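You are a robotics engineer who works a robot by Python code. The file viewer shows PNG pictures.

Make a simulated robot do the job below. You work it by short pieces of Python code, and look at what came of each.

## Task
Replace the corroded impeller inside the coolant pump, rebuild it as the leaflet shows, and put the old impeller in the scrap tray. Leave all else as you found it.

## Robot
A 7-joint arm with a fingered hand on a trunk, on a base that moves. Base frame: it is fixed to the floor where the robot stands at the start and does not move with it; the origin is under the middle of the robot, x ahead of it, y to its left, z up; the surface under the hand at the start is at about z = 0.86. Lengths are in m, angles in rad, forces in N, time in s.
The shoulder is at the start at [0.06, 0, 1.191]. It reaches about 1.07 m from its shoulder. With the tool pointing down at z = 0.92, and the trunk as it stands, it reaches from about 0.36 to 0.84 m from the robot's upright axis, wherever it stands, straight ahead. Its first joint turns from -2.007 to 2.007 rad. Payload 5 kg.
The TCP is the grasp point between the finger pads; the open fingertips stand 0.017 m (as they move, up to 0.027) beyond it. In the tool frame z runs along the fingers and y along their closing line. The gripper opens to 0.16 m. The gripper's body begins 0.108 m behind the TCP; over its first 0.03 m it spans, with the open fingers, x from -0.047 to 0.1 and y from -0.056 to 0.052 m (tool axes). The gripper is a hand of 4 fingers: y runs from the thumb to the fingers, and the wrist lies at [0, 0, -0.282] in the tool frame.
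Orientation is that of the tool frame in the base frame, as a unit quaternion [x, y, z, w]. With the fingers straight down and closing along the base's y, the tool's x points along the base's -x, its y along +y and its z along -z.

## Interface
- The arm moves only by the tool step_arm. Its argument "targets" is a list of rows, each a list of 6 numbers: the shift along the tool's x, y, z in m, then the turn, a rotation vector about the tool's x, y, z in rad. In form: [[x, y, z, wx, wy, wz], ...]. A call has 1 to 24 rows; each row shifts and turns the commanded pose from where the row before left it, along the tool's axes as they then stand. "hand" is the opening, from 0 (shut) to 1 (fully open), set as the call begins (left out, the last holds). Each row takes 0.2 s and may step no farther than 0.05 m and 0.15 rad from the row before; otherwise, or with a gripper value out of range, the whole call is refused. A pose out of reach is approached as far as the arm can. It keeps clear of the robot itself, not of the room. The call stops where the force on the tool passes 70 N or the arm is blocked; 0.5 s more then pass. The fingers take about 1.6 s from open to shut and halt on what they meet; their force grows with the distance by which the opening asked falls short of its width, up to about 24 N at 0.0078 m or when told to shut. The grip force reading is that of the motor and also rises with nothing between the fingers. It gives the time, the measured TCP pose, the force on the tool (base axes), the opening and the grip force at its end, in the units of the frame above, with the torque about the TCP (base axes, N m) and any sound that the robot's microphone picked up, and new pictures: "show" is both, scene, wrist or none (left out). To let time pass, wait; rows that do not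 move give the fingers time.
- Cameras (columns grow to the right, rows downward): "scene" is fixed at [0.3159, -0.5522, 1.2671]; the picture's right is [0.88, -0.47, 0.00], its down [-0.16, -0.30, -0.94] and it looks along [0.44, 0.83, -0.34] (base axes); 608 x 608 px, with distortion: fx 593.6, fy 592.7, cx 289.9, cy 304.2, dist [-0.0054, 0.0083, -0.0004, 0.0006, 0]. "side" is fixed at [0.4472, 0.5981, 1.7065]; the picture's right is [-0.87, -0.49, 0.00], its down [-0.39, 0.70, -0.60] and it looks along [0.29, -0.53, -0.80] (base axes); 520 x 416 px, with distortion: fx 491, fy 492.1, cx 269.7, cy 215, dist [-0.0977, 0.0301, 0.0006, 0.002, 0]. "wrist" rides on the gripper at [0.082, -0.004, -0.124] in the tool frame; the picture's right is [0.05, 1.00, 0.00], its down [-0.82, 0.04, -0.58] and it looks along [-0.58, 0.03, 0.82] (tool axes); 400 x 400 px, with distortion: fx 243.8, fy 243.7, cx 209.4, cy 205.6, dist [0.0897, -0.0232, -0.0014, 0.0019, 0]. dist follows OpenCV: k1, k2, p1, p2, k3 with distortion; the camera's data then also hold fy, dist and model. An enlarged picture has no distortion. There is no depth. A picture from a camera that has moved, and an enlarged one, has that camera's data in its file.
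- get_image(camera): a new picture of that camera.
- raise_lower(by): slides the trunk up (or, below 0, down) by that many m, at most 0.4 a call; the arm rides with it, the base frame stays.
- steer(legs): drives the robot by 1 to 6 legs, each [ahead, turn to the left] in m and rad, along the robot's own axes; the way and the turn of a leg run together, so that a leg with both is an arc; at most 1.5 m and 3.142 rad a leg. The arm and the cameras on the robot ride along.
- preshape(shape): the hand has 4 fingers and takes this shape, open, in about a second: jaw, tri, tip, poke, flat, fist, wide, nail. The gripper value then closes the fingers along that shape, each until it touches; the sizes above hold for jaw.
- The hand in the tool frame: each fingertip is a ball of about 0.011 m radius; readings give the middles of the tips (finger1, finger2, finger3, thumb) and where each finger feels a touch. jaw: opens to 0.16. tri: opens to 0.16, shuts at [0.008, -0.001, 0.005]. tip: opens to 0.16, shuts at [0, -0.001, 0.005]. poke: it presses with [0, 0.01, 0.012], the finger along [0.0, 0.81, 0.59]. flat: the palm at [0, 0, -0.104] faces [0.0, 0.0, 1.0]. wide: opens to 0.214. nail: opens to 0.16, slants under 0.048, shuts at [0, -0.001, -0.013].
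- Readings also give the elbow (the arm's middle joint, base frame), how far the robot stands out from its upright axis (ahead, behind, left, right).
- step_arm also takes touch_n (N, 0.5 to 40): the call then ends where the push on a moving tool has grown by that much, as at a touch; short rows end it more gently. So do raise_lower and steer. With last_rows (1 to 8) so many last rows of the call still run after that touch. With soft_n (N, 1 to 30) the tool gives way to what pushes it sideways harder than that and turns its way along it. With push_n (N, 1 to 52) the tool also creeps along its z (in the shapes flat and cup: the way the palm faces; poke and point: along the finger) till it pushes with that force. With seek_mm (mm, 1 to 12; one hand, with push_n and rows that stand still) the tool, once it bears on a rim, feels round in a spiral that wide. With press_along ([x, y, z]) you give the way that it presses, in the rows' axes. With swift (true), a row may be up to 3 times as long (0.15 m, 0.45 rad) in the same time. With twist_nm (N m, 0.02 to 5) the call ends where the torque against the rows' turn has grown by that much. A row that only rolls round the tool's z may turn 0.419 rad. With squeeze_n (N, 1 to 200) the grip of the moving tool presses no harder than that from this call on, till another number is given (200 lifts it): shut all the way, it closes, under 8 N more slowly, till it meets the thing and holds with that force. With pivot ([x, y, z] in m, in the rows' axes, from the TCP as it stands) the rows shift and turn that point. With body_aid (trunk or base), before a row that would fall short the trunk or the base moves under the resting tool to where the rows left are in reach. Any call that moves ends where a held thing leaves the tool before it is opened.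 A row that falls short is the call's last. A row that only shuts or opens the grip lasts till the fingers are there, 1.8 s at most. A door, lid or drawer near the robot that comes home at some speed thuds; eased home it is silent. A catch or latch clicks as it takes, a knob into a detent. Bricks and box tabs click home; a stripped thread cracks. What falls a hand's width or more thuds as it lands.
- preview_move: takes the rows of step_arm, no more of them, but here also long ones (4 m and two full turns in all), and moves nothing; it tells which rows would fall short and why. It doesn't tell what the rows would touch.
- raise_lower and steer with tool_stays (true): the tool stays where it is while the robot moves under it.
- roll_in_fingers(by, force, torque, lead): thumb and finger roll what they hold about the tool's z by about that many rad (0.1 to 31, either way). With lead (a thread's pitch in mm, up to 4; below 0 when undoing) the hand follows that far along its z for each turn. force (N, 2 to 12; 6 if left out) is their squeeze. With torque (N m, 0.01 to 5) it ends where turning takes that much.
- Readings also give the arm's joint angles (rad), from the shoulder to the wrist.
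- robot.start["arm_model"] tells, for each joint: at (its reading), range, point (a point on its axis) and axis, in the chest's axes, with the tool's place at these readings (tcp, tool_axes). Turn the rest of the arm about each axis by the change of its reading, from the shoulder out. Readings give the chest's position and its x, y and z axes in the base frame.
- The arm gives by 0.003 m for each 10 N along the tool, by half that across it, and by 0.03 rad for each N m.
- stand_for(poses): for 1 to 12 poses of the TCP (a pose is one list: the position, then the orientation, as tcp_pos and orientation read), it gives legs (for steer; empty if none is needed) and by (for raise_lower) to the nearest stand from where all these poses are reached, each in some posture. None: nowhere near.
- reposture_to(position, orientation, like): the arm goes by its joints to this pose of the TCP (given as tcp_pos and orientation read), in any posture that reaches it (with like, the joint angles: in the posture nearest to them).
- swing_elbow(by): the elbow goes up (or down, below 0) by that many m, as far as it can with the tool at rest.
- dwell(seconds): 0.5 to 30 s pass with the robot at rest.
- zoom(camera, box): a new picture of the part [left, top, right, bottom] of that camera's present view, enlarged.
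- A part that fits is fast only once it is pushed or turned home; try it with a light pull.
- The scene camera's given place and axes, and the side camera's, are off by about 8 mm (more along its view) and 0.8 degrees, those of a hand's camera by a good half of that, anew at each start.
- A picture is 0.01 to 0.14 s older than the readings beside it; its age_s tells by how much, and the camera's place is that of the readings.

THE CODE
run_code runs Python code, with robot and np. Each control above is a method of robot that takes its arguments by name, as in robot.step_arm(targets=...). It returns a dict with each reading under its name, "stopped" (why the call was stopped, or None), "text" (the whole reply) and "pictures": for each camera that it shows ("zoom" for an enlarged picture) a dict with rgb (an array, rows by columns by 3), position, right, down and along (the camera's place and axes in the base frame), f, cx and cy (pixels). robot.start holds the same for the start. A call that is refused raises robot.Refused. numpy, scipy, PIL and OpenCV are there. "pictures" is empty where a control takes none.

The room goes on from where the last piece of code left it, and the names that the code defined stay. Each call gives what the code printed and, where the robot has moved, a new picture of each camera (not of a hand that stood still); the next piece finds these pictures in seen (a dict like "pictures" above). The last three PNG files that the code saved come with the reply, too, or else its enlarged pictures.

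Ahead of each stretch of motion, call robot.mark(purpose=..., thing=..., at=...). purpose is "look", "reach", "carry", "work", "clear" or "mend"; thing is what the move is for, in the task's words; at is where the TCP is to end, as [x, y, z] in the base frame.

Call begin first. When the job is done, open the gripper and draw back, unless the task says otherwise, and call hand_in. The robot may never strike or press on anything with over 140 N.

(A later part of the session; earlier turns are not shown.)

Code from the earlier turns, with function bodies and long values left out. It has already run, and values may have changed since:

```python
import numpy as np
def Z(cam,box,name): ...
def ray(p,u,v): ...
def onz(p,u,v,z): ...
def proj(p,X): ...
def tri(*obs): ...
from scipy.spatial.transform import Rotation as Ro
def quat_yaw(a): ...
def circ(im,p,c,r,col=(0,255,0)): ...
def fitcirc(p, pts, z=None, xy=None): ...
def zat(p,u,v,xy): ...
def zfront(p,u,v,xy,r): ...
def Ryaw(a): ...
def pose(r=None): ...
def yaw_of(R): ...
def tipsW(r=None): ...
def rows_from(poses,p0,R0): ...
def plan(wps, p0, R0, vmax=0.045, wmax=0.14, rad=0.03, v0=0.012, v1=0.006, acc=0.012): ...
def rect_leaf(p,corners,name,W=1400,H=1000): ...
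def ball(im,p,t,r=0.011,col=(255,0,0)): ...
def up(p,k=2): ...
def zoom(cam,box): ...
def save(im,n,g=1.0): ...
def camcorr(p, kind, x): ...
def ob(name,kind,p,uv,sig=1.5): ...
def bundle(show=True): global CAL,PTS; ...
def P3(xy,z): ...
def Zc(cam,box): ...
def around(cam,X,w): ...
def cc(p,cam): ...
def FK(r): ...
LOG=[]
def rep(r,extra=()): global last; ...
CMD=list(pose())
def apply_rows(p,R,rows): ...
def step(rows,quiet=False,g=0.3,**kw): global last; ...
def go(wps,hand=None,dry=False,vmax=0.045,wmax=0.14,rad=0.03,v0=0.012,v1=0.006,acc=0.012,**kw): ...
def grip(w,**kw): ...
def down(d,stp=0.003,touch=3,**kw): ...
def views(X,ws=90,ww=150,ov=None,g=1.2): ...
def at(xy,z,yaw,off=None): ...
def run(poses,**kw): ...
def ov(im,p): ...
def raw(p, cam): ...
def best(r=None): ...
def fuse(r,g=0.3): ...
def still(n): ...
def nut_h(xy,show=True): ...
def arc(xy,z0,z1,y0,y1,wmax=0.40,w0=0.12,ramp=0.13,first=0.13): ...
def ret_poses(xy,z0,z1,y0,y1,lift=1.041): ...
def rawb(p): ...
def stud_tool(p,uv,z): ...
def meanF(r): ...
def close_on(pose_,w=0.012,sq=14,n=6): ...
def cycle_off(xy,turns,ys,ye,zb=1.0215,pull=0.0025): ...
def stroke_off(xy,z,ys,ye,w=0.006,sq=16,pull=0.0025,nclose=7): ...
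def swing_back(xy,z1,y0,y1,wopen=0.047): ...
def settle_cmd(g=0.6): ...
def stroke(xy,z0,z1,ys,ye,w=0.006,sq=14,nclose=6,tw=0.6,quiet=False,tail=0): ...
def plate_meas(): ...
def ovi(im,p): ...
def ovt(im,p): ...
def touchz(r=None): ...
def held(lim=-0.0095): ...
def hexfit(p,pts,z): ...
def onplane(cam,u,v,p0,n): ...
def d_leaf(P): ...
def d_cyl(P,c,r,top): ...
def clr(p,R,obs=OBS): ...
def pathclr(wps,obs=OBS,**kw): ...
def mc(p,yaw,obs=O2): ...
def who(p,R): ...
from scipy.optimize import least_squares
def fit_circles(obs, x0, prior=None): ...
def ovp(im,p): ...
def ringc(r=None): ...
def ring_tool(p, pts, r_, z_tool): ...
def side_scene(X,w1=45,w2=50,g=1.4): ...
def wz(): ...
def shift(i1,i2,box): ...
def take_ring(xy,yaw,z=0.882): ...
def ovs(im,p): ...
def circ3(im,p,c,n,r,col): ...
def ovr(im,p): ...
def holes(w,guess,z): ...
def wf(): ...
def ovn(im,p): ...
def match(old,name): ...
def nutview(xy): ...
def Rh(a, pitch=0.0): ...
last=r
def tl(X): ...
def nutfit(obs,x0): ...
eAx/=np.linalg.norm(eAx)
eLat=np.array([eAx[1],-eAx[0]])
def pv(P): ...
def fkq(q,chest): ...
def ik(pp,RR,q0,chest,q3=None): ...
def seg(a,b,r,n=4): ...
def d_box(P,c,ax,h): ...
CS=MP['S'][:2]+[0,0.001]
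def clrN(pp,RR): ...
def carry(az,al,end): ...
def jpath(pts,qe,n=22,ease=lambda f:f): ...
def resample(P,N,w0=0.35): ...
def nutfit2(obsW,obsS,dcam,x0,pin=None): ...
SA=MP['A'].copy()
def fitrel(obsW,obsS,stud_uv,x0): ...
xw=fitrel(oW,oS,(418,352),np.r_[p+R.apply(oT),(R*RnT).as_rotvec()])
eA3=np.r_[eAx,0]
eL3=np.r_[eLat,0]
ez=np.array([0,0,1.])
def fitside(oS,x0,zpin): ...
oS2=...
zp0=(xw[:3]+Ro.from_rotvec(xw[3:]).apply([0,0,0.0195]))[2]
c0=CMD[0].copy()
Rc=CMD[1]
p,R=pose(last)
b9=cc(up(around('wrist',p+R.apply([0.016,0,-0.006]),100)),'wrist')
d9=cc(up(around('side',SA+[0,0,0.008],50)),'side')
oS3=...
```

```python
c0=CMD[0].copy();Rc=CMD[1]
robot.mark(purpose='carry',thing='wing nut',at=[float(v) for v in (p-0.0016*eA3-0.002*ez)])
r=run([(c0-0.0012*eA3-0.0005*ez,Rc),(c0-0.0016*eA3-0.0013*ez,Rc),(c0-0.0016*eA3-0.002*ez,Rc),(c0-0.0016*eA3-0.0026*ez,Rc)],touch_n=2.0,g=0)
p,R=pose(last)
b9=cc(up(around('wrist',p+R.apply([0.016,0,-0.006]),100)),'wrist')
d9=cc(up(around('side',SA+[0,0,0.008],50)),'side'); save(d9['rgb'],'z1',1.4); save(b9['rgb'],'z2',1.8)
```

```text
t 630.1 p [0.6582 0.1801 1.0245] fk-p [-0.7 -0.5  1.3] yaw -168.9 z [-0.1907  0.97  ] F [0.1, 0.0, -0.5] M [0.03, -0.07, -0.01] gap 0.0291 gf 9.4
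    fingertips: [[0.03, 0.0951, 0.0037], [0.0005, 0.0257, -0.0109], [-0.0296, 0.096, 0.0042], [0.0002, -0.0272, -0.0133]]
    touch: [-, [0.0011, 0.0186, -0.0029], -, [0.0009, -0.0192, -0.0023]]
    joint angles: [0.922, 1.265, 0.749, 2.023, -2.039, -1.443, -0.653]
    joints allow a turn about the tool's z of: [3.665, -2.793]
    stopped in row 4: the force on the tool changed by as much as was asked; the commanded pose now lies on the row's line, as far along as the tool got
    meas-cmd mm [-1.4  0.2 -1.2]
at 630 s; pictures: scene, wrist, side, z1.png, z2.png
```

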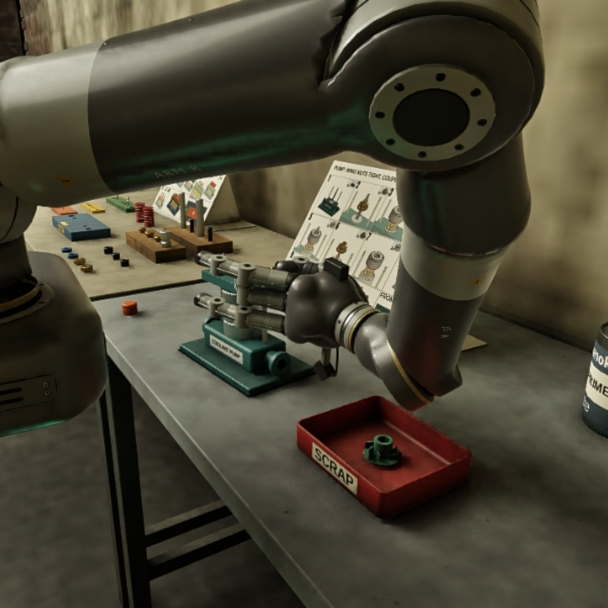

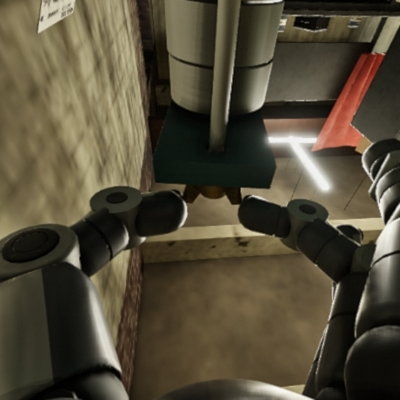

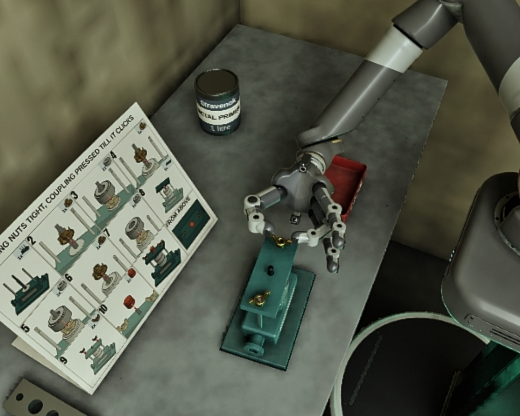

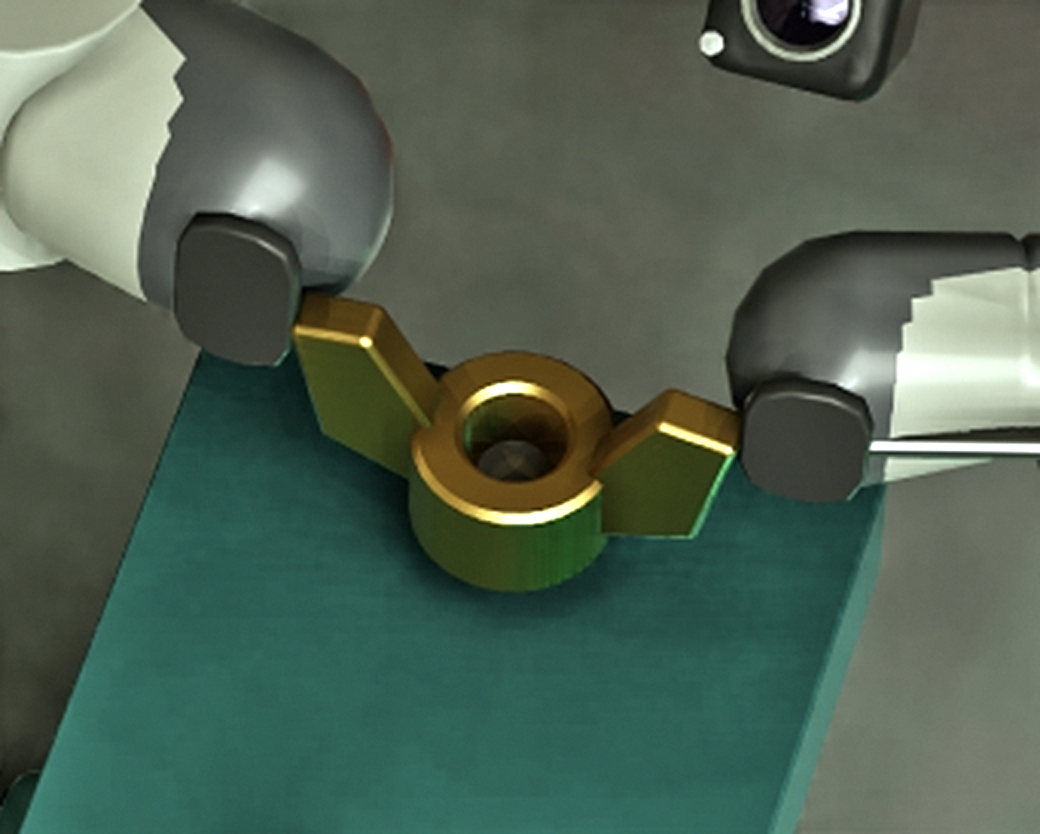

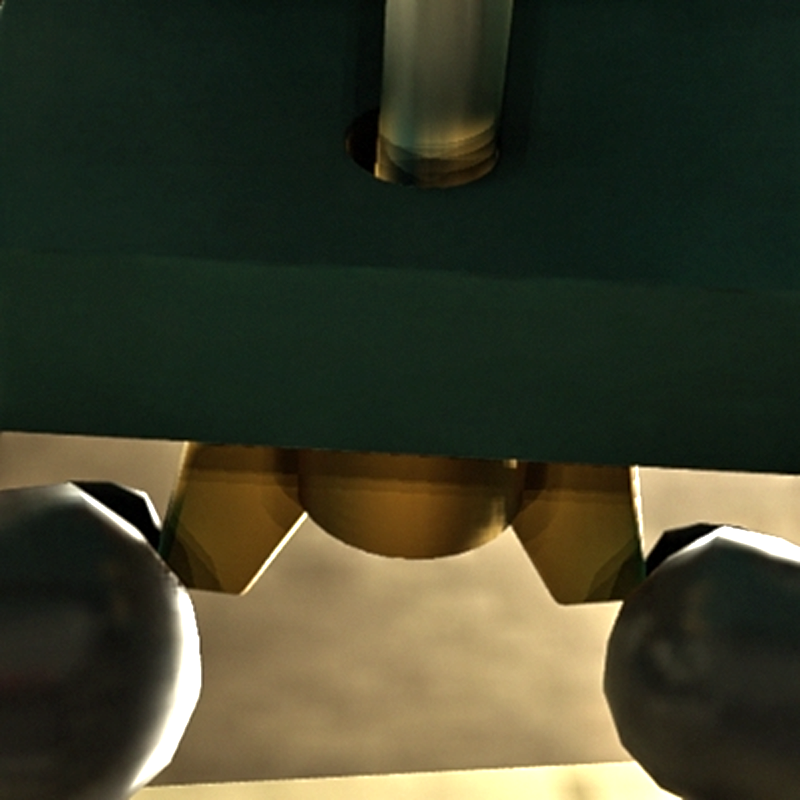

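```python
oS4=[((0,0,10.8),(514,434)),((-12.3,-2,21),(366,342)),((-12.3,2,21),(380,304)),((12.3,-2,21),(663,426)),((12.3,2,21),(672,388)),((16,-2,6),(693,537)),((-16,-2,6),(325,436)),((19,-2,19.8),(732,453)),((-19,-2,19.8),(293,332))]
for dz in (0.0105,0.0115,0.0125): xs=fitside(oS4,xw,zp0-dz)
chest=np.array(last['chest position']);q0=np.array(last['joint angles'])
NAt=SA[:2]+np.array([0.0,0.001])
for yw in (120,130):
  for q3 in (0.5,0.75):
    pE=P3(NAt,1.052);RE=Ryaw(np.radians(yw))
    qe=ik(pE,RE,np.array([0.2,0.3,q3,2.1,-0.8,1.1,-1.8]),chest,q3);print(yw,np.round(qe,2))
    P,Q=jpath([CMD[0],CMD[0]+[0.001,-0.002,0.03],[0.675,0.172,1.085],[0.69,0.17,1.10],[0.672,0.176,1.085],pE],qe,n=60,ease=lambda f:np.clip((f-0.06)/0.88,0,1))
    Rs=[CMD[1]]+[b_ for a_,b_ in P];ang=[(a_.inv()*b_).magnitude() for a_,b_ in zip(Rs[:-1],Rs[1:])]
    print(round(sum(ang),2),np.round(np.array(ang)[::6],3),'q',np.round(Q.min(0),2),np.round(Q.max(0),2))
    print(pv(resample(P,24)))
```

```text
bottom rel stud: along 0.1 lat -0.5 z -4.7; tilt along 0.8 lat 0.1; pin along 0.4 lat -0.4
bottom rel stud: along -0.5 lat -0.3 z -5.7; tilt along 0.8 lat 0.1; pin along -0.3 lat -0.2
bottom rel stud: along -1.2 lat -0.1 z -6.7; tilt along 0.7 lat 0.0; pin along -0.9 lat -0.1
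120 [ 0.02  0.16  0.5   2.18 -0.36  0.96 -1.8 ]
2.94 [0.044 0.063 0.1   0.059 0.035 0.028 0.029 0.039 0.055 0.071] q [-0.06 -0.26  0.5   2.02 -2.04 -1.44 -1.8 ] [ 0.94  1.23  0.75  2.67 -0.36  0.96 -0.65]
would fall short: row 11, 12, 13, 24 (row 11: joint 4 at its end (1 is at the shoulder); short by 0.004 m and 0.122 rad; another posture of the arm reaches the last pose; with body_aid the robot looks for a place from which the rows are in reach)
120 [ 0.24  0.19  0.75  2.18 -0.43  0.97 -1.74]
3.09 [0.044 0.057 0.115 0.066 0.037 0.028 0.029 0.039 0.057 0.076] q [ 0.12 -0.29  0.75  2.02 -2.04 -1.44 -1.74] [ 0.98  1.23  0.75  2.66 -0.43  0.97 -0.65]
would fall short: row 11, 12, 13, 14 (row 11: joint 4 at its end (1 is at the shoulder); short by 0.002 m and 0.087 rad; another posture of the arm reaches the last pose; with body_aid the robot looks for a place from which the rows are in reach)
130 [ 0.02  0.16  0.5   2.18 -0.36  0.96 -1.97]
2.89 [0.044 0.063 0.101 0.06  0.035 0.026 0.027 0.037 0.053 0.069] q [-0.06 -0.26  0.5   2.02 -2.04 -1.44 -1.97] [ 0.94  1.23  0.75  2.67 -0.36  0.96 -0.65]
would fall short: row 11, 12, 13, 14 (row 11: joint 4 at its end (1 is at the shoulder); short by 0.003 m and 0.087 rad; another posture of the arm reaches the last pose; with body_aid the robot looks for a place from which the rows are in reach)
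130 [ 0.24  0.19  0.75  2.18 -0.43  0.97 -1.91]
3.04 [0.044 0.056 0.116 0.067 0.037 0.027 0.026 0.037 0.055 0.074] q [ 0.12 -0.29  0.75  2.02 -2.04 -1.44 -1.91] [ 0.98  1.23  0.75  2.66 -0.43  0.97 -0.65]
would fall short: row 12, 13, 14 (row 12: joint 4 at its end (1 is at the shoulder); short by 0.005 m and 0.122 rad; another posture of the arm reaches the last pose; with body_aid the robot looks for a place from which the rows are in reach)
at 630 s; pictures: scene, wrist, side
```

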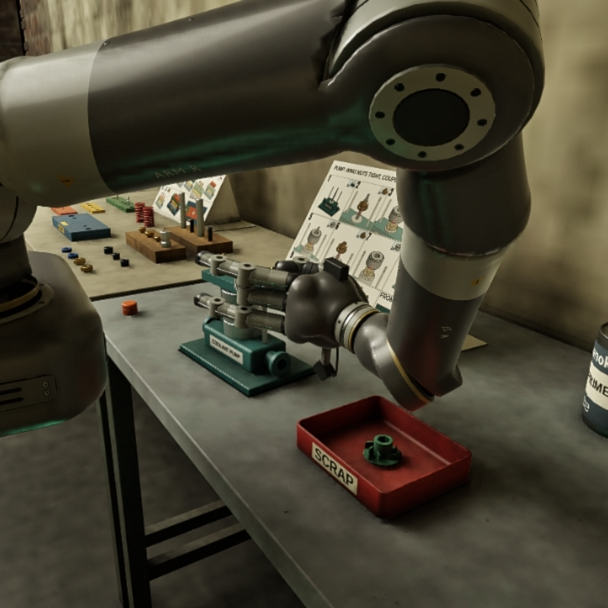

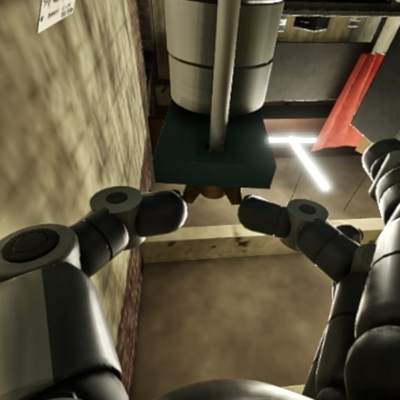

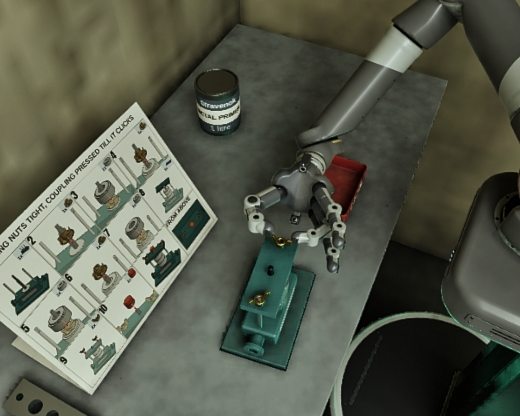

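```python
HJ=[]
for xx in (-0.03,0,0.03):
    ch=[(xx,0.031,0.008),(xx,0.05,-0.015),(xx,0.06,-0.055),(xx,0.04,-0.11)]
    for a_,b_ in zip(ch[:-1],ch[1:]): HJ+=seg(a_,b_,0.013)
ch=[(0,-0.033,0.006),(0,-0.055,-0.015),(0,-0.07,-0.055),(0,-0.04,-0.11)]
for a_,b_ in zip(ch[:-1],ch[1:]): HJ+=seg(a_,b_,0.014)
HJ+=[(0.085,0,-0.125,0.028),(0,0,-0.15,0.058),(0,0,-0.21,0.048),(0,0,-0.282,0.062)];HJ=np.array(HJ)
def clrJ(pp,RR):
    P=pp+RR.apply(HJ[:,:3]);r_=HJ[:,3]
    o={'leaf':d_leaf(P),'tin':d_cyl(P,(1.011,-0.161),0.052,0.986),'plate':d_box(P,P3(CS,0.993),eAx,np.array([0.0685,0.029,0.007])),'nutA':d_cyl(P,NAt,0.019,1.027),'shaft':d_cyl(P,CS,0.005,1.018),'table':P[:,2]-0.89}
    return {k:round(float((v-r_).min())*1000) for k,v in o.items()}
pE=P3(NAt,1.055);RE=Ryaw(np.radians(118))
qe=ik(pE,RE,np.array([0.2,0.3,0.5,2.1,-0.8,1.1,-1.8]),chest,0.55)
P,Q=jpath([CMD[0],CMD[0]+[0.002,-0.002,0.028],[0.678,0.176,1.082],[0.735,0.172,1.098],[0.765,0.155,1.095],[0.735,0.155,1.09],[0.68,0.172,1.078],pE],qe,n=80,ease=lambda f:np.clip((f-0.05)/0.9,0,1))
Rs=[CMD[1]]+[b_ for a_,b_ in P];ang=[(a_.inv()*b_).magnitude() for a_,b_ in zip(Rs[:-1],Rs[1:])]
print(round(sum(ang),2),np.round(np.array(ang)[::6],3),'q',np.round(Q.min(0),2),np.round(Q.max(0),2))
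PB=resample(P,24,w0=0.5)
for w in PB: print(np.round(w[0],3),np.round(w[1].as_matrix()[:,2],2),clrJ(*w))
rows=np.array(rows_from(PB,*CMD));print(np.linalg.norm(rows[:,:3],axis=1).max(),np.linalg.norm(rows[:,3:],axis=1).max())
print(pv(PB))
```

```text
2.89 [0.053 0.049 0.076 0.053 0.032 0.026 0.027 0.026 0.022 0.022 0.028 0.038
 0.049 0.008] q [ 0.03 -0.08  0.55  2.02 -2.04 -1.44 -1.76] [ 0.91  1.22  0.75  2.54 -0.37  0.97 -0.65]
[0.66  0.179 1.032] [-0.22  0.97  0.09] {'leaf': 154, 'tin': 183, 'plate': -11, 'nutA': -2, 'shaft': 36, 'table': 19}
[0.66  0.179 1.043] [-0.21  0.98  0.01] {'leaf': 163, 'tin': 190, 'plate': -1, 'nutA': -3, 'shaft': 38, 'table': 39}
[0.661 0.178 1.052] [-0.13  0.99 -0.09] {'leaf': 178, 'tin': 219, 'plate': 8, 'nutA': -5, 'shaft': 39, 'table': 61}
[0.663 0.177 1.059] [-0.08  0.97 -0.21] {'leaf': 185, 'tin': 247, 'plate': 15, 'nutA': -7, 'shaft': 42, 'table': 85}
[0.666 0.177 1.065] [-0.03  0.94 -0.33] {'leaf': 192, 'tin': 276, 'plate': 19, 'nutA': -7, 'shaft': 46, 'table': 108}
[0.669 0.176 1.071] [ 0.02  0.9  -0.44] {'leaf': 199, 'tin': 308, 'plate': 24, 'nutA': -3, 'shaft': 50, 'table': 132}
[0.673 0.176 1.076] [ 0.08  0.84 -0.53] {'leaf': 205, 'tin': 315, 'plate': 29, 'nutA': 2, 'shaft': 54, 'table': 139}
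[0.677 0.176 1.081] [ 0.16  0.77 -0.61] {'leaf': 208, 'tin': 324, 'plate': 34, 'nutA': 7, 'shaft': 56, 'table': 144}
[0.684 0.176 1.087] [ 0.24  0.7  -0.67] {'leaf': 209, 'tin': 334, 'plate': 39, 'nutA': 12, 'shaft': 58, 'table': 149}
[0.693 0.177 1.092] [ 0.34  0.62 -0.71] {'leaf': 208, 'tin': 346, 'plate': 44, 'nutA': 17, 'shaft': 62, 'table': 154}
[0.707 0.177 1.096] [ 0.44  0.54 -0.72] {'leaf': 200, 'tin': 355, 'plate': 48, 'nutA': 24, 'shaft': 67, 'table': 157}
[0.726 0.174 1.098] [ 0.53  0.45 -0.72] {'leaf': 185, 'tin': 358, 'plate': 53, 'nutA': 31, 'shaft': 75, 'table': 159}
[0.748 0.167 1.098] [ 0.59  0.36 -0.72] {'leaf': 167, 'tin': 346, 'plate': 59, 'nutA': 38, 'shaft': 84, 'table': 159}
[0.764 0.158 1.096] [ 0.62  0.27 -0.74] {'leaf': 153, 'tin': 329, 'plate': 63, 'nutA': 46, 'shaft': 95, 'table': 158}
[0.757 0.153 1.093] [ 0.61  0.16 -0.77] {'leaf': 159, 'tin': 327, 'plate': 60, 'nutA': 40, 'shaft': 90, 'table': 156}
[0.731 0.156 1.09 ] [ 0.57  0.06 -0.82] {'leaf': 181, 'tin': 342, 'plate': 51, 'nutA': 28, 'shaft': 73, 'table': 155}
[0.71  0.161 1.088] [ 0.51 -0.   -0.86] {'leaf': 198, 'tin': 356, 'plate': 47, 'nutA': 21, 'shaft': 63, 'table': 156}
[0.696 0.166 1.085] [ 0.42 -0.04 -0.91] {'leaf': 209, 'tin': 364, 'plate': 47, 'nutA': 20, 'shaft': 57, 'table': 157}
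[0.686 0.169 1.082] [ 0.33 -0.05 -0.94] {'leaf': 216, 'tin': 369, 'plate': 47, 'nutA': 20, 'shaft': 51, 'table': 157}
[0.679 0.173 1.077] [ 0.23 -0.05 -0.97] {'leaf': 221, 'tin': 372, 'plate': 46, 'nutA': 19, 'shaft': 45, 'table': 156}
[0.673 0.175 1.072] [ 0.13 -0.03 -0.99] {'leaf': 225, 'tin': 374, 'plate': 45, 'nutA': 19, 'shaft': 39, 'table': 155}
[0.669 0.176 1.068] [ 0.06 -0.01 -1.  ] {'leaf': 227, 'tin': 375, 'plate': 44, 'nutA': 19, 'shaft': 36, 'table': 154}
[0.663 0.178 1.061] [ 0.02  0.   -1.  ] {'leaf': 229, 'tin': 377, 'plate': 40, 'nutA': 15, 'shaft': 30, 'table': 150}
[0.658 0.179 1.055] [-0. -0. -1.] {'leaf': 230, 'tin': 379, 'plate': 34, 'nutA': 10, 'shaft': 23, 'table': 144}
0.02694272699568971 0.13379054246246597
every row is in reach
at 630 s; pictures: scene, wrist, side
```

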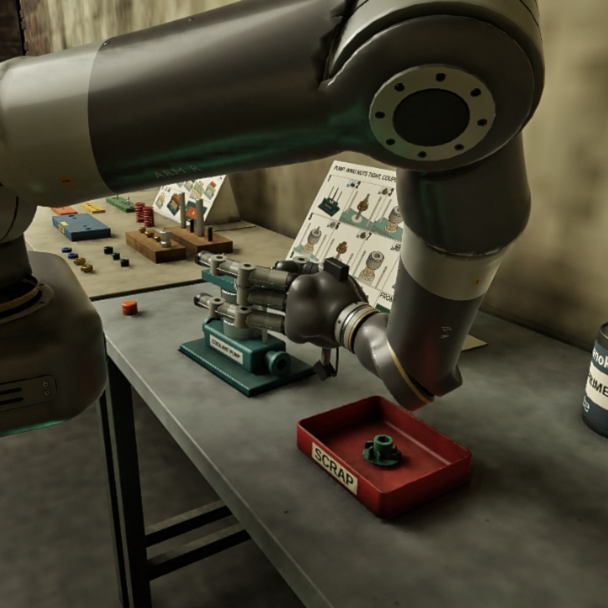

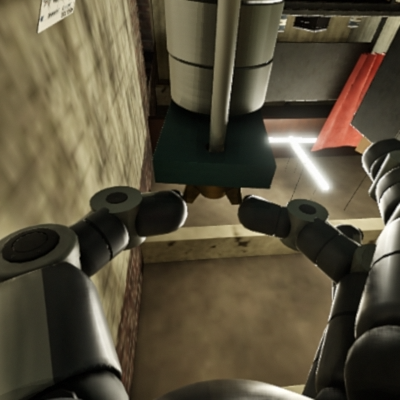

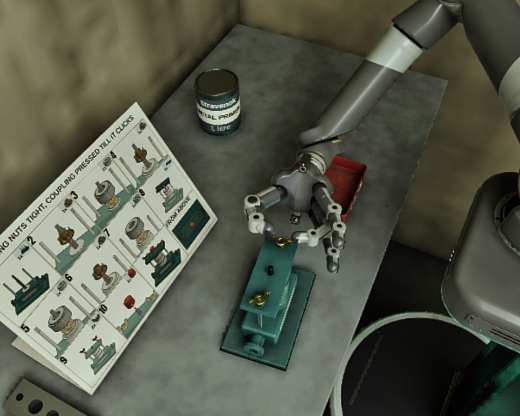

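```python
HJ0=HJ.copy()
def setHJ(w):
    global HJ
    HJ=HJ0.copy();n=len(HJ)-4;k=np.clip((HJ[:n,2]+0.11)/0.1,0,1);HJ[:n,1]+=np.sign(HJ[:n,1])*k*(w-0.04)/2
ok=True
for i,w in enumerate(PB):
    setHJ(max(0.064,0.16-0.1*(0.2*(i+1)+0.3)));c=clrJ(*w);print(i,min(c.items(),key=lambda t:t[1]),end=' ');ok&=min(c.values())>=3
print(ok)
if ok:
    robot.mark(purpose='clear',thing='wing nut',at=[float(v) for v in pE])
    r=robot.preshape(shape='jaw');rep(r)
    d9=cc(up(around('side',SA+[0,0,0.008],50)),'side'); save(d9['rgb'],'z3',1.4)
    if not r['stopped']:
        robot.mark(purpose='reach',thing='wing nut',at=[float(v) for v in pE])
        r=run(PB,hand=0.064/0.16,squeeze_n=12,g=0.3);print(r['elbow'])
        d9,s9=side_scene(SA+[0,0,0.015],70,80)
```

```text
0 ('table', 19) 1 ('plate', 13) 2 ('nutA', 10) 3 ('nutA', 5) 4 ('nutA', 2) 5 ('nutA', 1) 6 ('nutA', 2) 7 ('nutA', 4) 8 ('nutA', 8) 9 ('nutA', 12) 10 ('nutA', 16) 11 ('nutA', 22) 12 ('nutA', 28) 13 ('nutA', 35) 14 ('nutA', 30) 15 ('nutA', 20) 16 ('nutA', 14) 17 ('nutA', 16) 18 ('nutA', 17) 19 ('nutA', 18) 20 ('nutA', 21) 21 ('nutA', 22) 22 ('nutA', 20) 23 ('nutA', 18) False
at 630 s; pictures: none, as the robot has not moved
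```

```python
ok=True
for i,w in enumerate(PB):
    setHJ(max(0.084,0.16-0.1*(0.2*(i+1)+0.3)));c=clrJ(*w);print(i,min(c.items(),key=lambda t:t[1]),end=' ');ok&=min(c.values())>=6
print(ok)
if ok:
    robot.mark(purpose='clear',thing='wing nut',at=[float(v) for v in pE])
    r=robot.preshape(shape='jaw');rep(r)
    d9=cc(up(around('side',SA+[0,0,0.008],50)),'side'); save(d9['rgb'],'z3',1.4)
    if not r['stopped']:
        robot.mark(purpose='reach',thing='wing nut',at=[float(v) for v in pE])
        r=run(PB,hand=0.084/0.16,squeeze_n=12,g=0.3);print(r['elbow'])
        d9,s9=side_scene(SA+[0,0,0.015],70,80)
```

```text
0 ('table', 19) 1 ('plate', 13) 2 ('plate', 16) 3 ('nutA', 15) 4 ('nutA', 12) 5 ('nutA', 9) 6 ('nutA', 6) 7 ('nutA', 5) 8 ('nutA', 6) 9 ('nutA', 8) 10 ('nutA', 11) 11 ('nutA', 15) 12 ('nutA', 21) 13 ('nutA', 26) 14 ('nutA', 22) 15 ('nutA', 12) 16 ('nutA', 10) 17 ('nutA', 13) 18 ('nutA', 15) 19 ('nutA', 20) 20 ('nutA', 25) 21 ('nutA', 27) 22 ('shaft', 23) 23 ('shaft', 17) False
at 630 s; pictures: none, as the robot has not moved
```

```python
bump=np.interp(np.arange(24),[-1,1,4,15,22,23],[0,0.006,0.014,0.012,0.001,0])
PB2=[(a_+[0,0,h],b_) for (a_,b_),h in zip(PB,bump)]
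ok=True
for i,w in enumerate(PB2):
    setHJ(max(0.07,0.16-0.1*(0.2*(i+1)+0.3)));c=clrJ(*w);print(i,min(c.items(),key=lambda t:t[1]),end=' ');ok&=min(c.values())>=11
t_=pv(PB2);print(ok,t_)
if ok and t_.startswith('every'):
    robot.mark(purpose='clear',thing='wing nut',at=[float(v) for v in pE])
    r=robot.preshape(shape='jaw');rep(r)
    d9=cc(up(around('side',SA+[0,0,0.008],50)),'side'); save(d9['rgb'],'z3',1.4)
    if not r['stopped']:
        robot.mark(purpose='reach',thing='wing nut',at=[float(v) for v in pE])
        r=run(PB2,hand=0.07/0.16,squeeze_n=12,g=0.3);print(r['elbow'])
        d9,s9=side_scene(SA+[0,0,0.015],70,80)
```

```text
0 ('plate', 21) 1 ('plate', 16) 2 ('nutA', 10) 3 ('nutA', 11) 4 ('nutA', 12) 5 ('nutA', 13) 6 ('nutA', 15) 7 ('nutA', 17) 8 ('nutA', 21) 9 ('nutA', 24) 10 ('nutA', 27) 11 ('nutA', 32) 12 ('nutA', 38) 13 ('nutA', 43) 14 ('nutA', 38) 15 ('nutA', 29) 16 ('nutA', 24) 17 ('nutA', 24) 18 ('nutA', 24) 19 ('nutA', 24) 20 ('nutA', 26) 21 ('nutA', 26) 22 ('nutA', 23) 23 ('shaft', 18) False every row is in reach
at 630 s; pictures: scene, wrist, side
```

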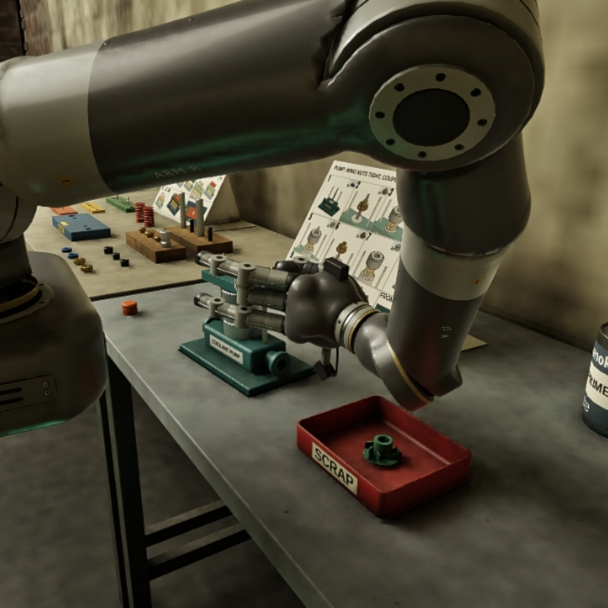

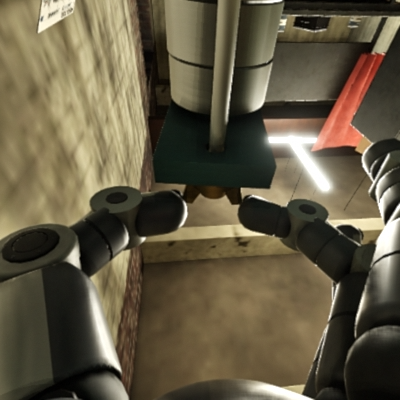

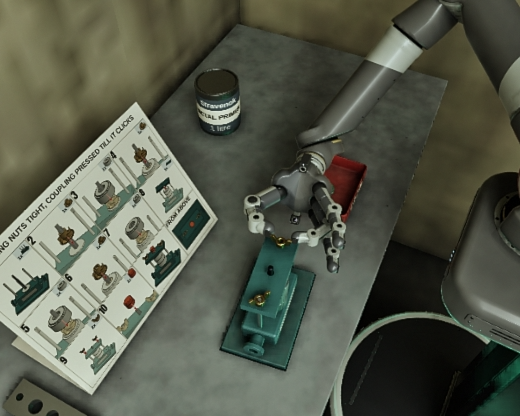

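```python
robot.mark(purpose='clear',thing='wing nut',at=[float(v) for v in pE])
r=robot.preshape(shape='jaw');rep(r)
d9=cc(up(around('side',SA+[0,0,0.008],50)),'side'); save(d9['rgb'],'z3',1.4)
if not r['stopped'] and np.linalg.norm(r['ft_force'])<3:
    robot.mark(purpose='reach',thing='wing nut',at=[float(v) for v in pE])
    r=run(PB2,hand=0.072/0.16,squeeze_n=12,g=0.3);print(r['elbow'])
    d9,s9=side_scene(SA+[0,0,0.015],70,80)
```

```text
t 631.0 p [0.6583 0.1801 1.0244] fk-p [ 0.2 -0.9  1.1] yaw -168.8 z [-0.1924  0.9699] F [0.1, 0.4, -0.2] M [-0.02, -0.04, -0.02] gap 0.1593 gf 0.0
    fingertips: [[0.0301, 0.0894, 0.0059], [-0.0004, 0.0894, 0.0068], [-0.0305, 0.0917, 0.0063], [0.0001, -0.0893, 0.0058]]
    joint angles: [0.922, 1.265, 0.749, 2.021, -2.039, -1.443, -0.651]
t 638.6 p [0.6574 0.1777 1.0535] fk-p [-0.5  1.3  0.8] yaw 117.8 z [0. 0.] F [0.0, 0.0, 0.6] M [-0.01, 0.01, 0.02] gap 0.0718 gf 0.0
    fingertips: [[0.0303, 0.0479, 0.0062], [0.0, 0.0463, 0.0053], [-0.0305, 0.0473, 0.0056], [0.0001, -0.048, 0.0043]]
    joint angles: [-1.201, 0.192, -0.806, 2.178, -0.073, 0.979, -2.039]
    joints allow a turn about the tool's z of: [6.283, -1.047]
    meas-cmd mm [-0.3 -1.7 -1.5]
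[0.3522, 0.0843, 1.5689]
at 639 s; pictures: scene, wrist, side, z3.png, z1.png, z2.png
```

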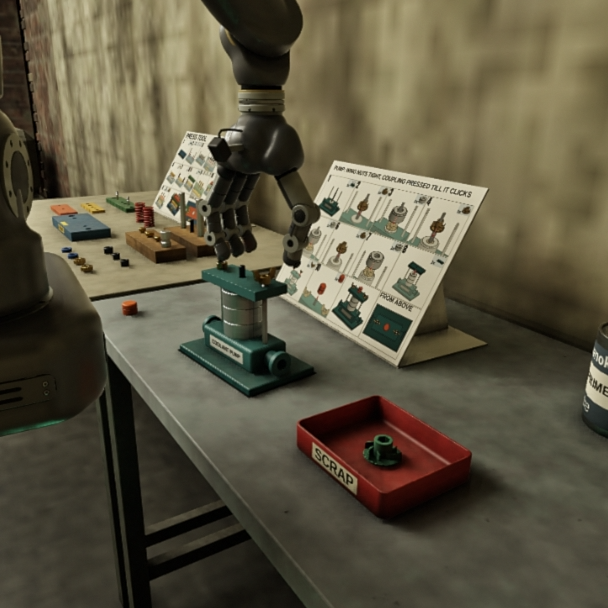

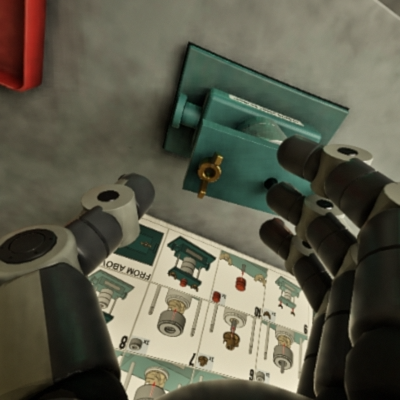

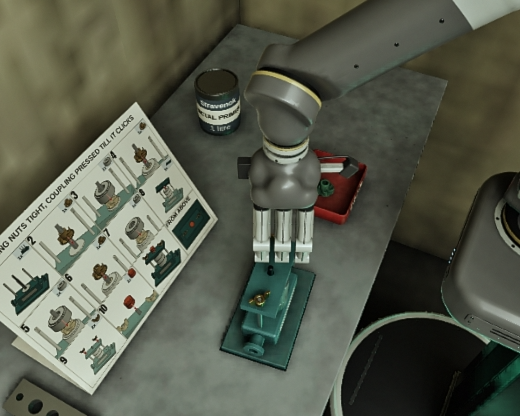

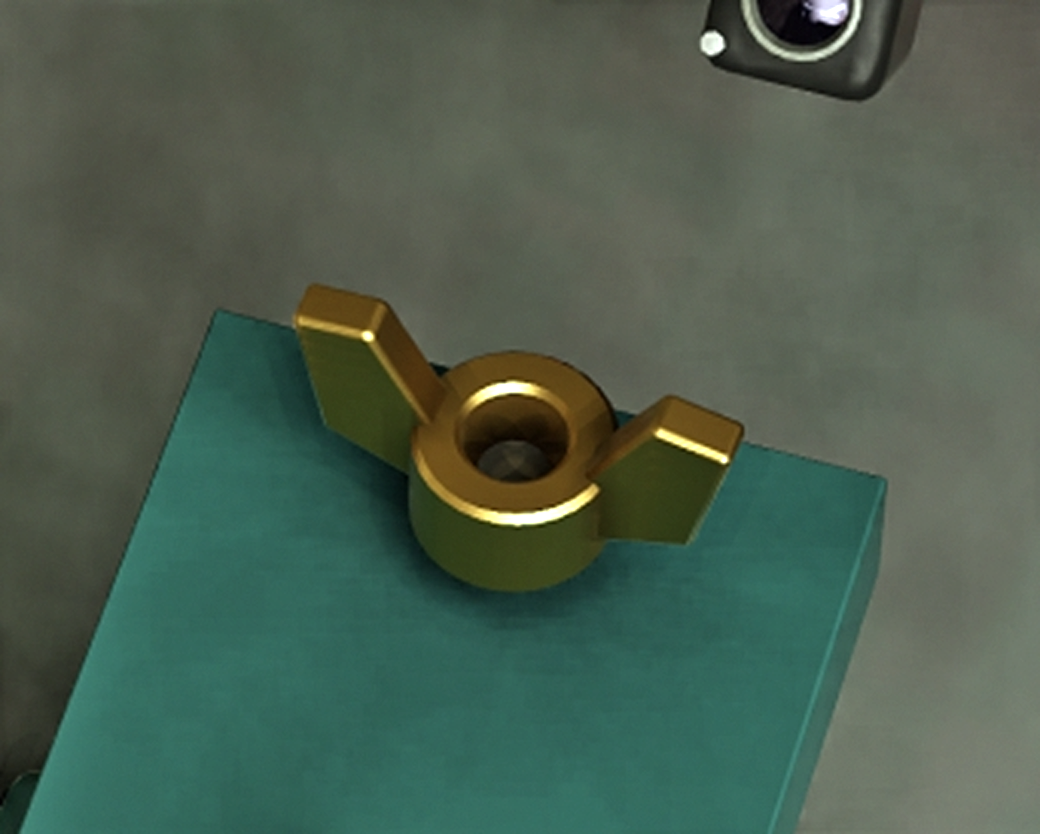

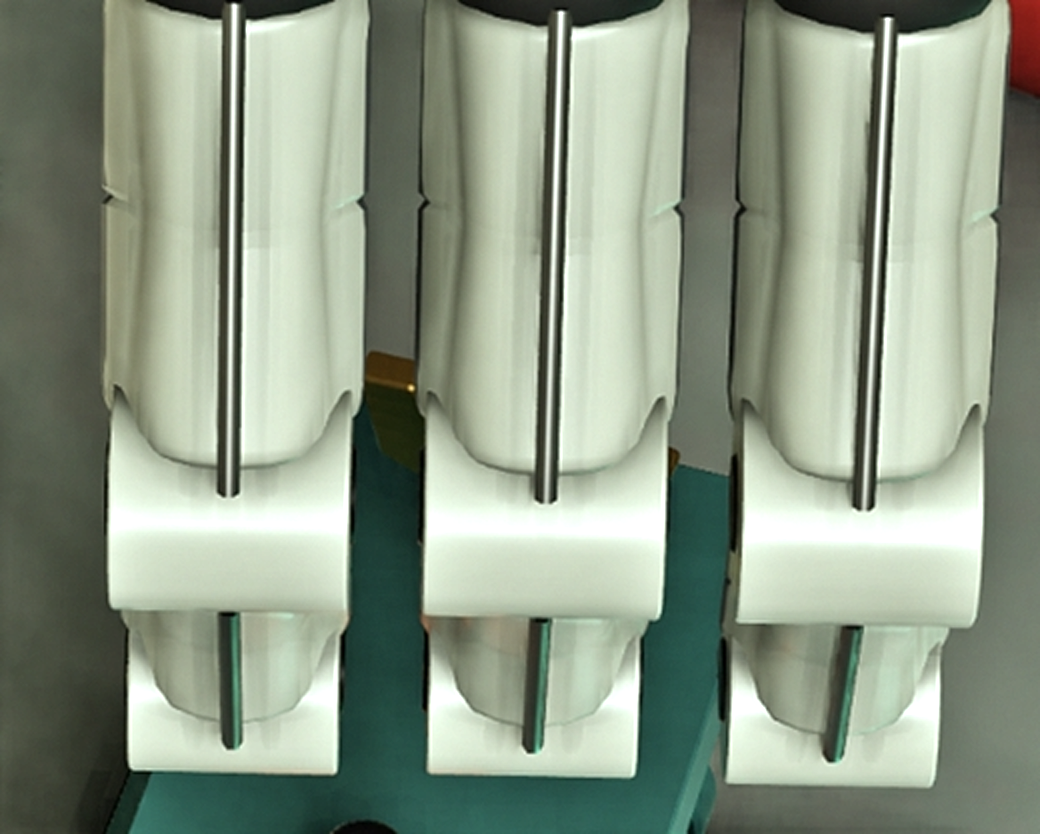

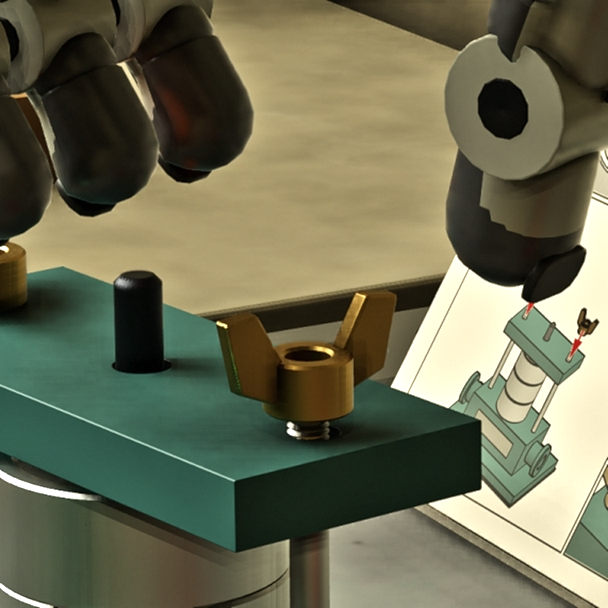

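```python
for L in LOG:
    if 530<L['clock']<604: print(L['clock'],L['shape'],L['tcp_pos'],round(np.degrees(yaw_of(Ro.from_quat(L['orientation'])))),L['ft_force'],L['moment'][2],L['finger_gap'],L['finger_force'],(L['stopped'] or '')[:30])
p,R=pose(last)
bA=cc(up(around('wrist',SA+[0,0,0.006],90)),'wrist'); save(bA['rgb'],'z1',1.5)
```

```text
531.5 nail [0.6284, 0.3015, 1.0164] 32 [0.2, 0.0, -0.2] -0.01 0.0 4.7 
533.3 nail [0.6308, 0.3025, 1.0073] 32 [-0.6, -0.7, 0.3] -0.01 0.0 4.3 
534.4 nail [0.6308, 0.3028, 1.005] 32 [0.6, -0.7, 0.8] 0.01 0.0003 5.8 stopped in row 3: the force on
536.0 nail [0.6308, 0.3029, 1.0051] 32 [-0.5, -0.4, -0.3] 0.04 0.0297 0.1 
537.3 nail [0.6378, 0.2903, 1.0499] 38 [-0.8, -0.4, 1.2] 0.05 0.0297 0.0 
540.9 jaw [0.6363, 0.2905, 1.0462] -144 [0.5, -0.2, -0.1] -0.01 0.0338 4.2 
542.2 jaw [0.6346, 0.2884, 1.0204] -144 [-0.5, 0.1, 0.1] 0.0 0.0337 0.0 
543.7 jaw [0.638, 0.2907, 1.0191] -144 [1.9, 1.7, -1.3] 0.0 0.0133 11.8 
548.0 jaw [0.6372, 0.2901, 1.0216] -140 [0.1, 3.1, 1.4] 0.02 0.0089 9.4 
549.9 jaw [0.6388, 0.2903, 1.0203] -140 [0.8, 0.6, 0.6] -0.01 0.0406 0.0 
554.8 jaw [0.6388, 0.2903, 1.0207] -144 [0.5, 0.2, 0.2] 0.0 0.0407 0.1 
556.5 jaw [0.6371, 0.2891, 1.0201] -144 [2.3, 2.2, 0.5] 0.03 0.013 11.8 
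560.8 jaw [0.6376, 0.2898, 1.0209] -140 [-0.4, 0.1, 1.4] 0.06 0.0096 5.4 
562.7 jaw [0.6375, 0.2884, 1.0218] -140 [0.6, -0.2, 0.4] -0.04 0.0395 0.1 
567.4 jaw [0.6357, 0.2895, 1.0213] -144 [0.1, -0.2, -0.4] 0.01 0.0399 0.0 
569.6 jaw [0.6362, 0.2889, 1.0198] -144 [1.8, 2.0, -0.5] 0.02 0.0119 11.8 
573.9 jaw [0.6366, 0.2897, 1.0203] -140 [-0.3, -0.4, 1.1] 0.03 0.0089 4.7 
575.8 jaw [0.6355, 0.2904, 1.0221] -140 [-0.1, 0.4, 1.0] 0.0 0.0404 0.0 
580.5 jaw [0.6361, 0.2928, 1.0213] -138 [-0.6, -0.6, 0.2] 0.01 0.0402 0.0 
582.1 jaw [0.6377, 0.2906, 1.0202] -138 [1.8, 2.8, 0.9] 0.05 0.0142 13.8 
586.6 jaw [0.6369, 0.2892, 1.0196] -143 [-0.6, 4.7, 2.5] 0.03 0.0089 5.2 
588.9 jaw [0.6368, 0.2882, 1.0194] -143 [-0.3, 0.5, 1.1] -0.01 0.0398 0.1 
592.2 jaw [0.6373, 0.2876, 1.0202] 40 [0.6, 0.4, 0.1] 0.03 0.0398 0.0 
593.9 jaw [0.6383, 0.2889, 1.0218] 40 [0.1, -1.3, 5.9] 0.06 0.0075 12.4 
598.7 jaw [0.6362, 0.289, 1.0237] -111 [-5.1, -2.1, 11.3] 0.11 0.0045 0.5 
601.2 jaw [0.6361, 0.2909, 1.0231] -111 [-0.4, -0.6, 0.7] 0.03 0.0133 0.2 
603.4 jaw [0.638, 0.2963, 1.0188] -12 [-0.2, -0.1, 0.0] -0.01 0.0137 0.1 stopped in row 9: the torque g
at 639 s; pictures: z1.png
```

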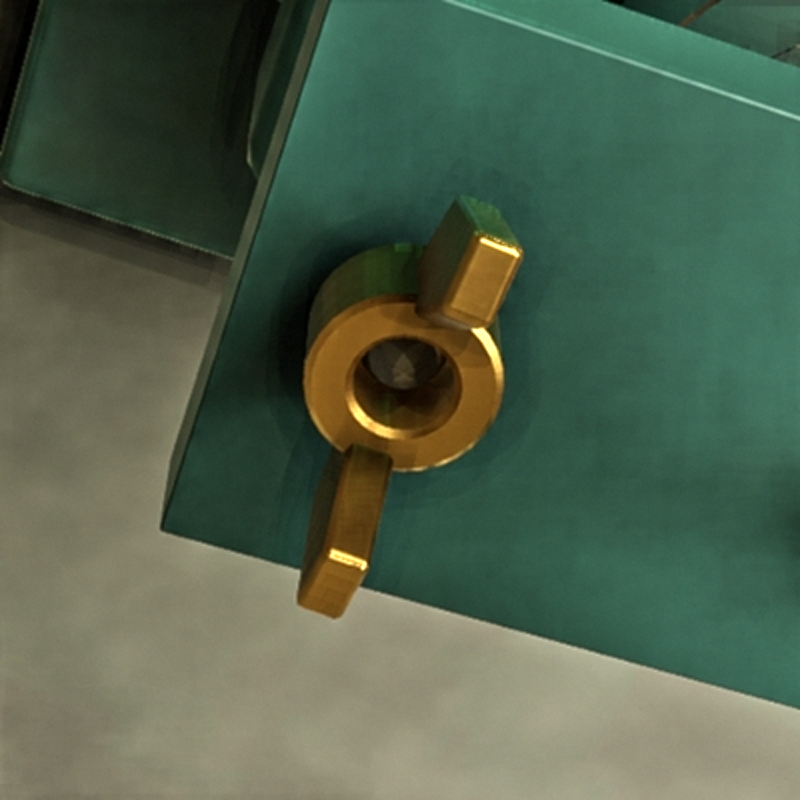

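```python
for z in (1.015,1.0165):
    X=onz(bA,404,384,z);print(np.round(X,4),np.round(R.inv().apply(X-p)*1000,1))
print(best(),CMD[0])
Xn=onz(bA,404,384,1.016);NAt=0.5*(Xn[:2]+(best()-p)[:2])+0.5*(SA[:2]+[0,0.0005]);print(NAt)
settle_cmd(0.6)
Y0=np.radians(118);z0=CMD[0][2]
robot.mark(purpose='reach',thing='wing nut',at=[float(NAt[0]),float(NAt[1]),1.0203])
r=run([at(NAt,z0+(1.0203-z0)*f,Y0) for f in (0.08,0.25,0.5,0.75,0.92,1.0)],hand=0.030/0.16,g=0.3)
s_,d_,b_=nutview(NAt)
```

```text
[0.6571 0.1781 1.015 ] [ 0.1  0.5 38.5]
[0.6564 0.1777 1.0165] [ 0.9  0.5 37. ]
[0.6569 0.1783 1.0537] [0.6575 0.1791 1.0546]
[0.6569 0.1787]
t 640.3 p [0.6564 0.1796 1.0193] fk-p [-0.7  1.5  1. ] yaw 117.9 z [0. 0.] F [-0.7, 0.3, -0.2] M [-0.02, -0.02, -0.04] gap 0.0297 gf 0.0
    fingertips: [[0.0297, 0.0252, 0.0063], [0.0003, 0.0246, 0.0062], [-0.0296, 0.0242, 0.0058], [-0.0006, -0.0254, 0.0029]]
    joint angles: [-1.152, 0.264, -0.759, 2.208, 0.033, 0.883, -2.075]
    joints allow a turn about the tool's z of: [6.283, -1.047]
    meas-cmd mm [-0.3  0.5 -1. ]
at 640 s; pictures: scene, wrist, side, z1.png
```

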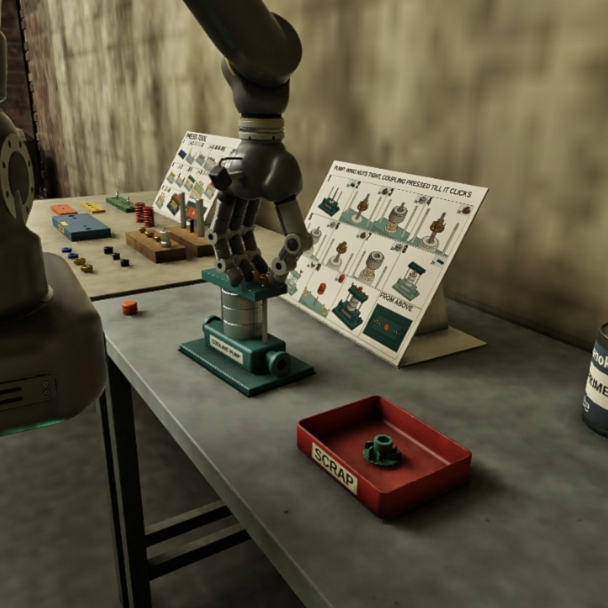

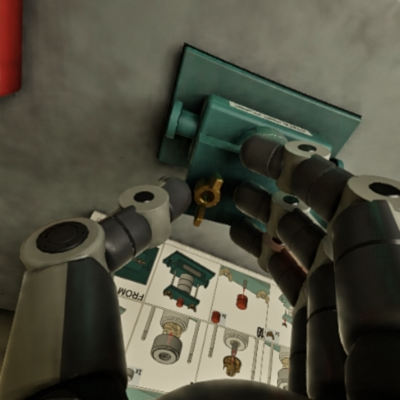

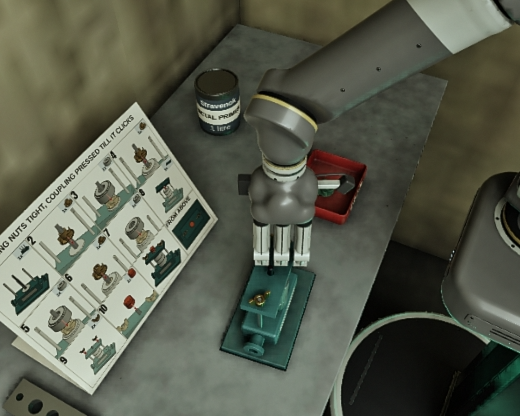

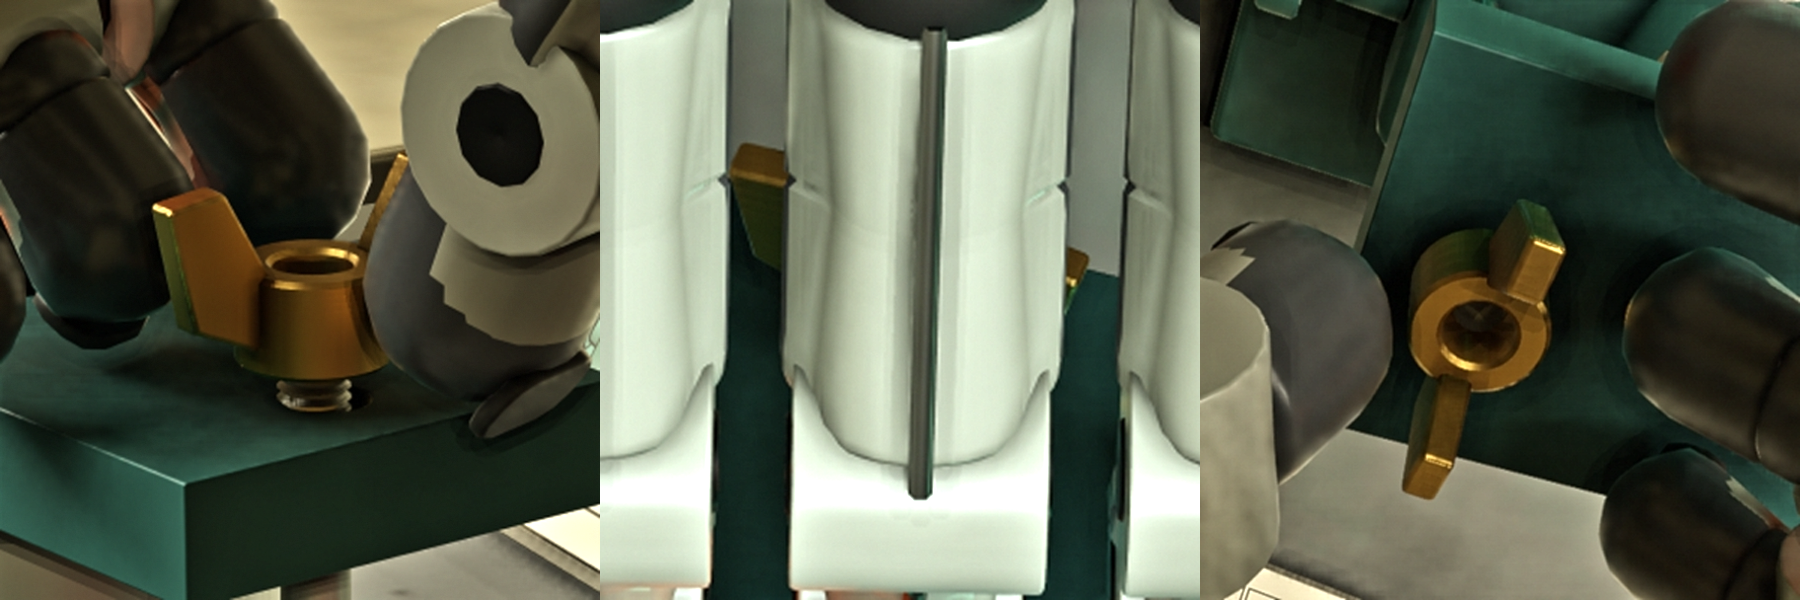

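```python
p,R=pose(last)
X=onz(b_,375,444,1.016+(p[2]-best()[2]));off=R.inv().apply(X-p);print(np.round(off*1000,1),np.round(X+best()-p,4))
dxy=R.apply([off[0]*0.7,off[1],0])[:2]
CMD[0][:2]=NAt-dxy          # where the TCP stands now, relative to the nut
CMD[0][2]=best()[2]
robot.mark(purpose='work',thing='wing nut',at=[float(NAt[0]),float(NAt[1]),1.0195])
Y1=np.radians(-172)
print(pv(arc(NAt,1.0198,1.0192,Y0,Y1,wmax=0.41)))
r=stroke(NAt,1.0200,1.0194,Y0,Y1,w=0.006,sq=12,nclose=4,tw=0.35)
s_,d_,b_=nutview(NAt)
```

```text
[-2.3 -2.9  3.6] [0.6592 0.1788 1.016 ]
every row is in reach
closed: gf 11.7 F [0.7, -2.1, -0.1] z 1.0212 ['touch: [-, [0.0004, 0.0088, 0.0065], -, [-0.0004, -0.0068, 0.0056]]']
t 645.5 p [0.6593 0.1789 1.0207] fk-p [0.1 0.3 1. ] yaw -172.0 z [ 0. -0.] F [-2.2, 0.7, 2.1] M [0.04, 0.01, 0.01] gap 0.0094 gf 9.9
    fingertips: [[0.0305, 0.0118, 0.005], [0.0001, 0.0182, 0.0072], [-0.0292, 0.0126, 0.005], [-0.0002, -0.0158, 0.0042]]
    touch: [-, [-0.0011, 0.0107, 0.0071], -, [0.001, -0.0063, 0.0069]]
    joint angles: [-1.611, 1.29, -1.724, 2.199, 0.668, 1.847, 1.813]
    joints allow a turn about the tool's z of: [1.92, -6.109]
    meas-cmd mm [2.9 0.3 1.3]
at 645 s; pictures: scene, wrist, side, z1.png
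```

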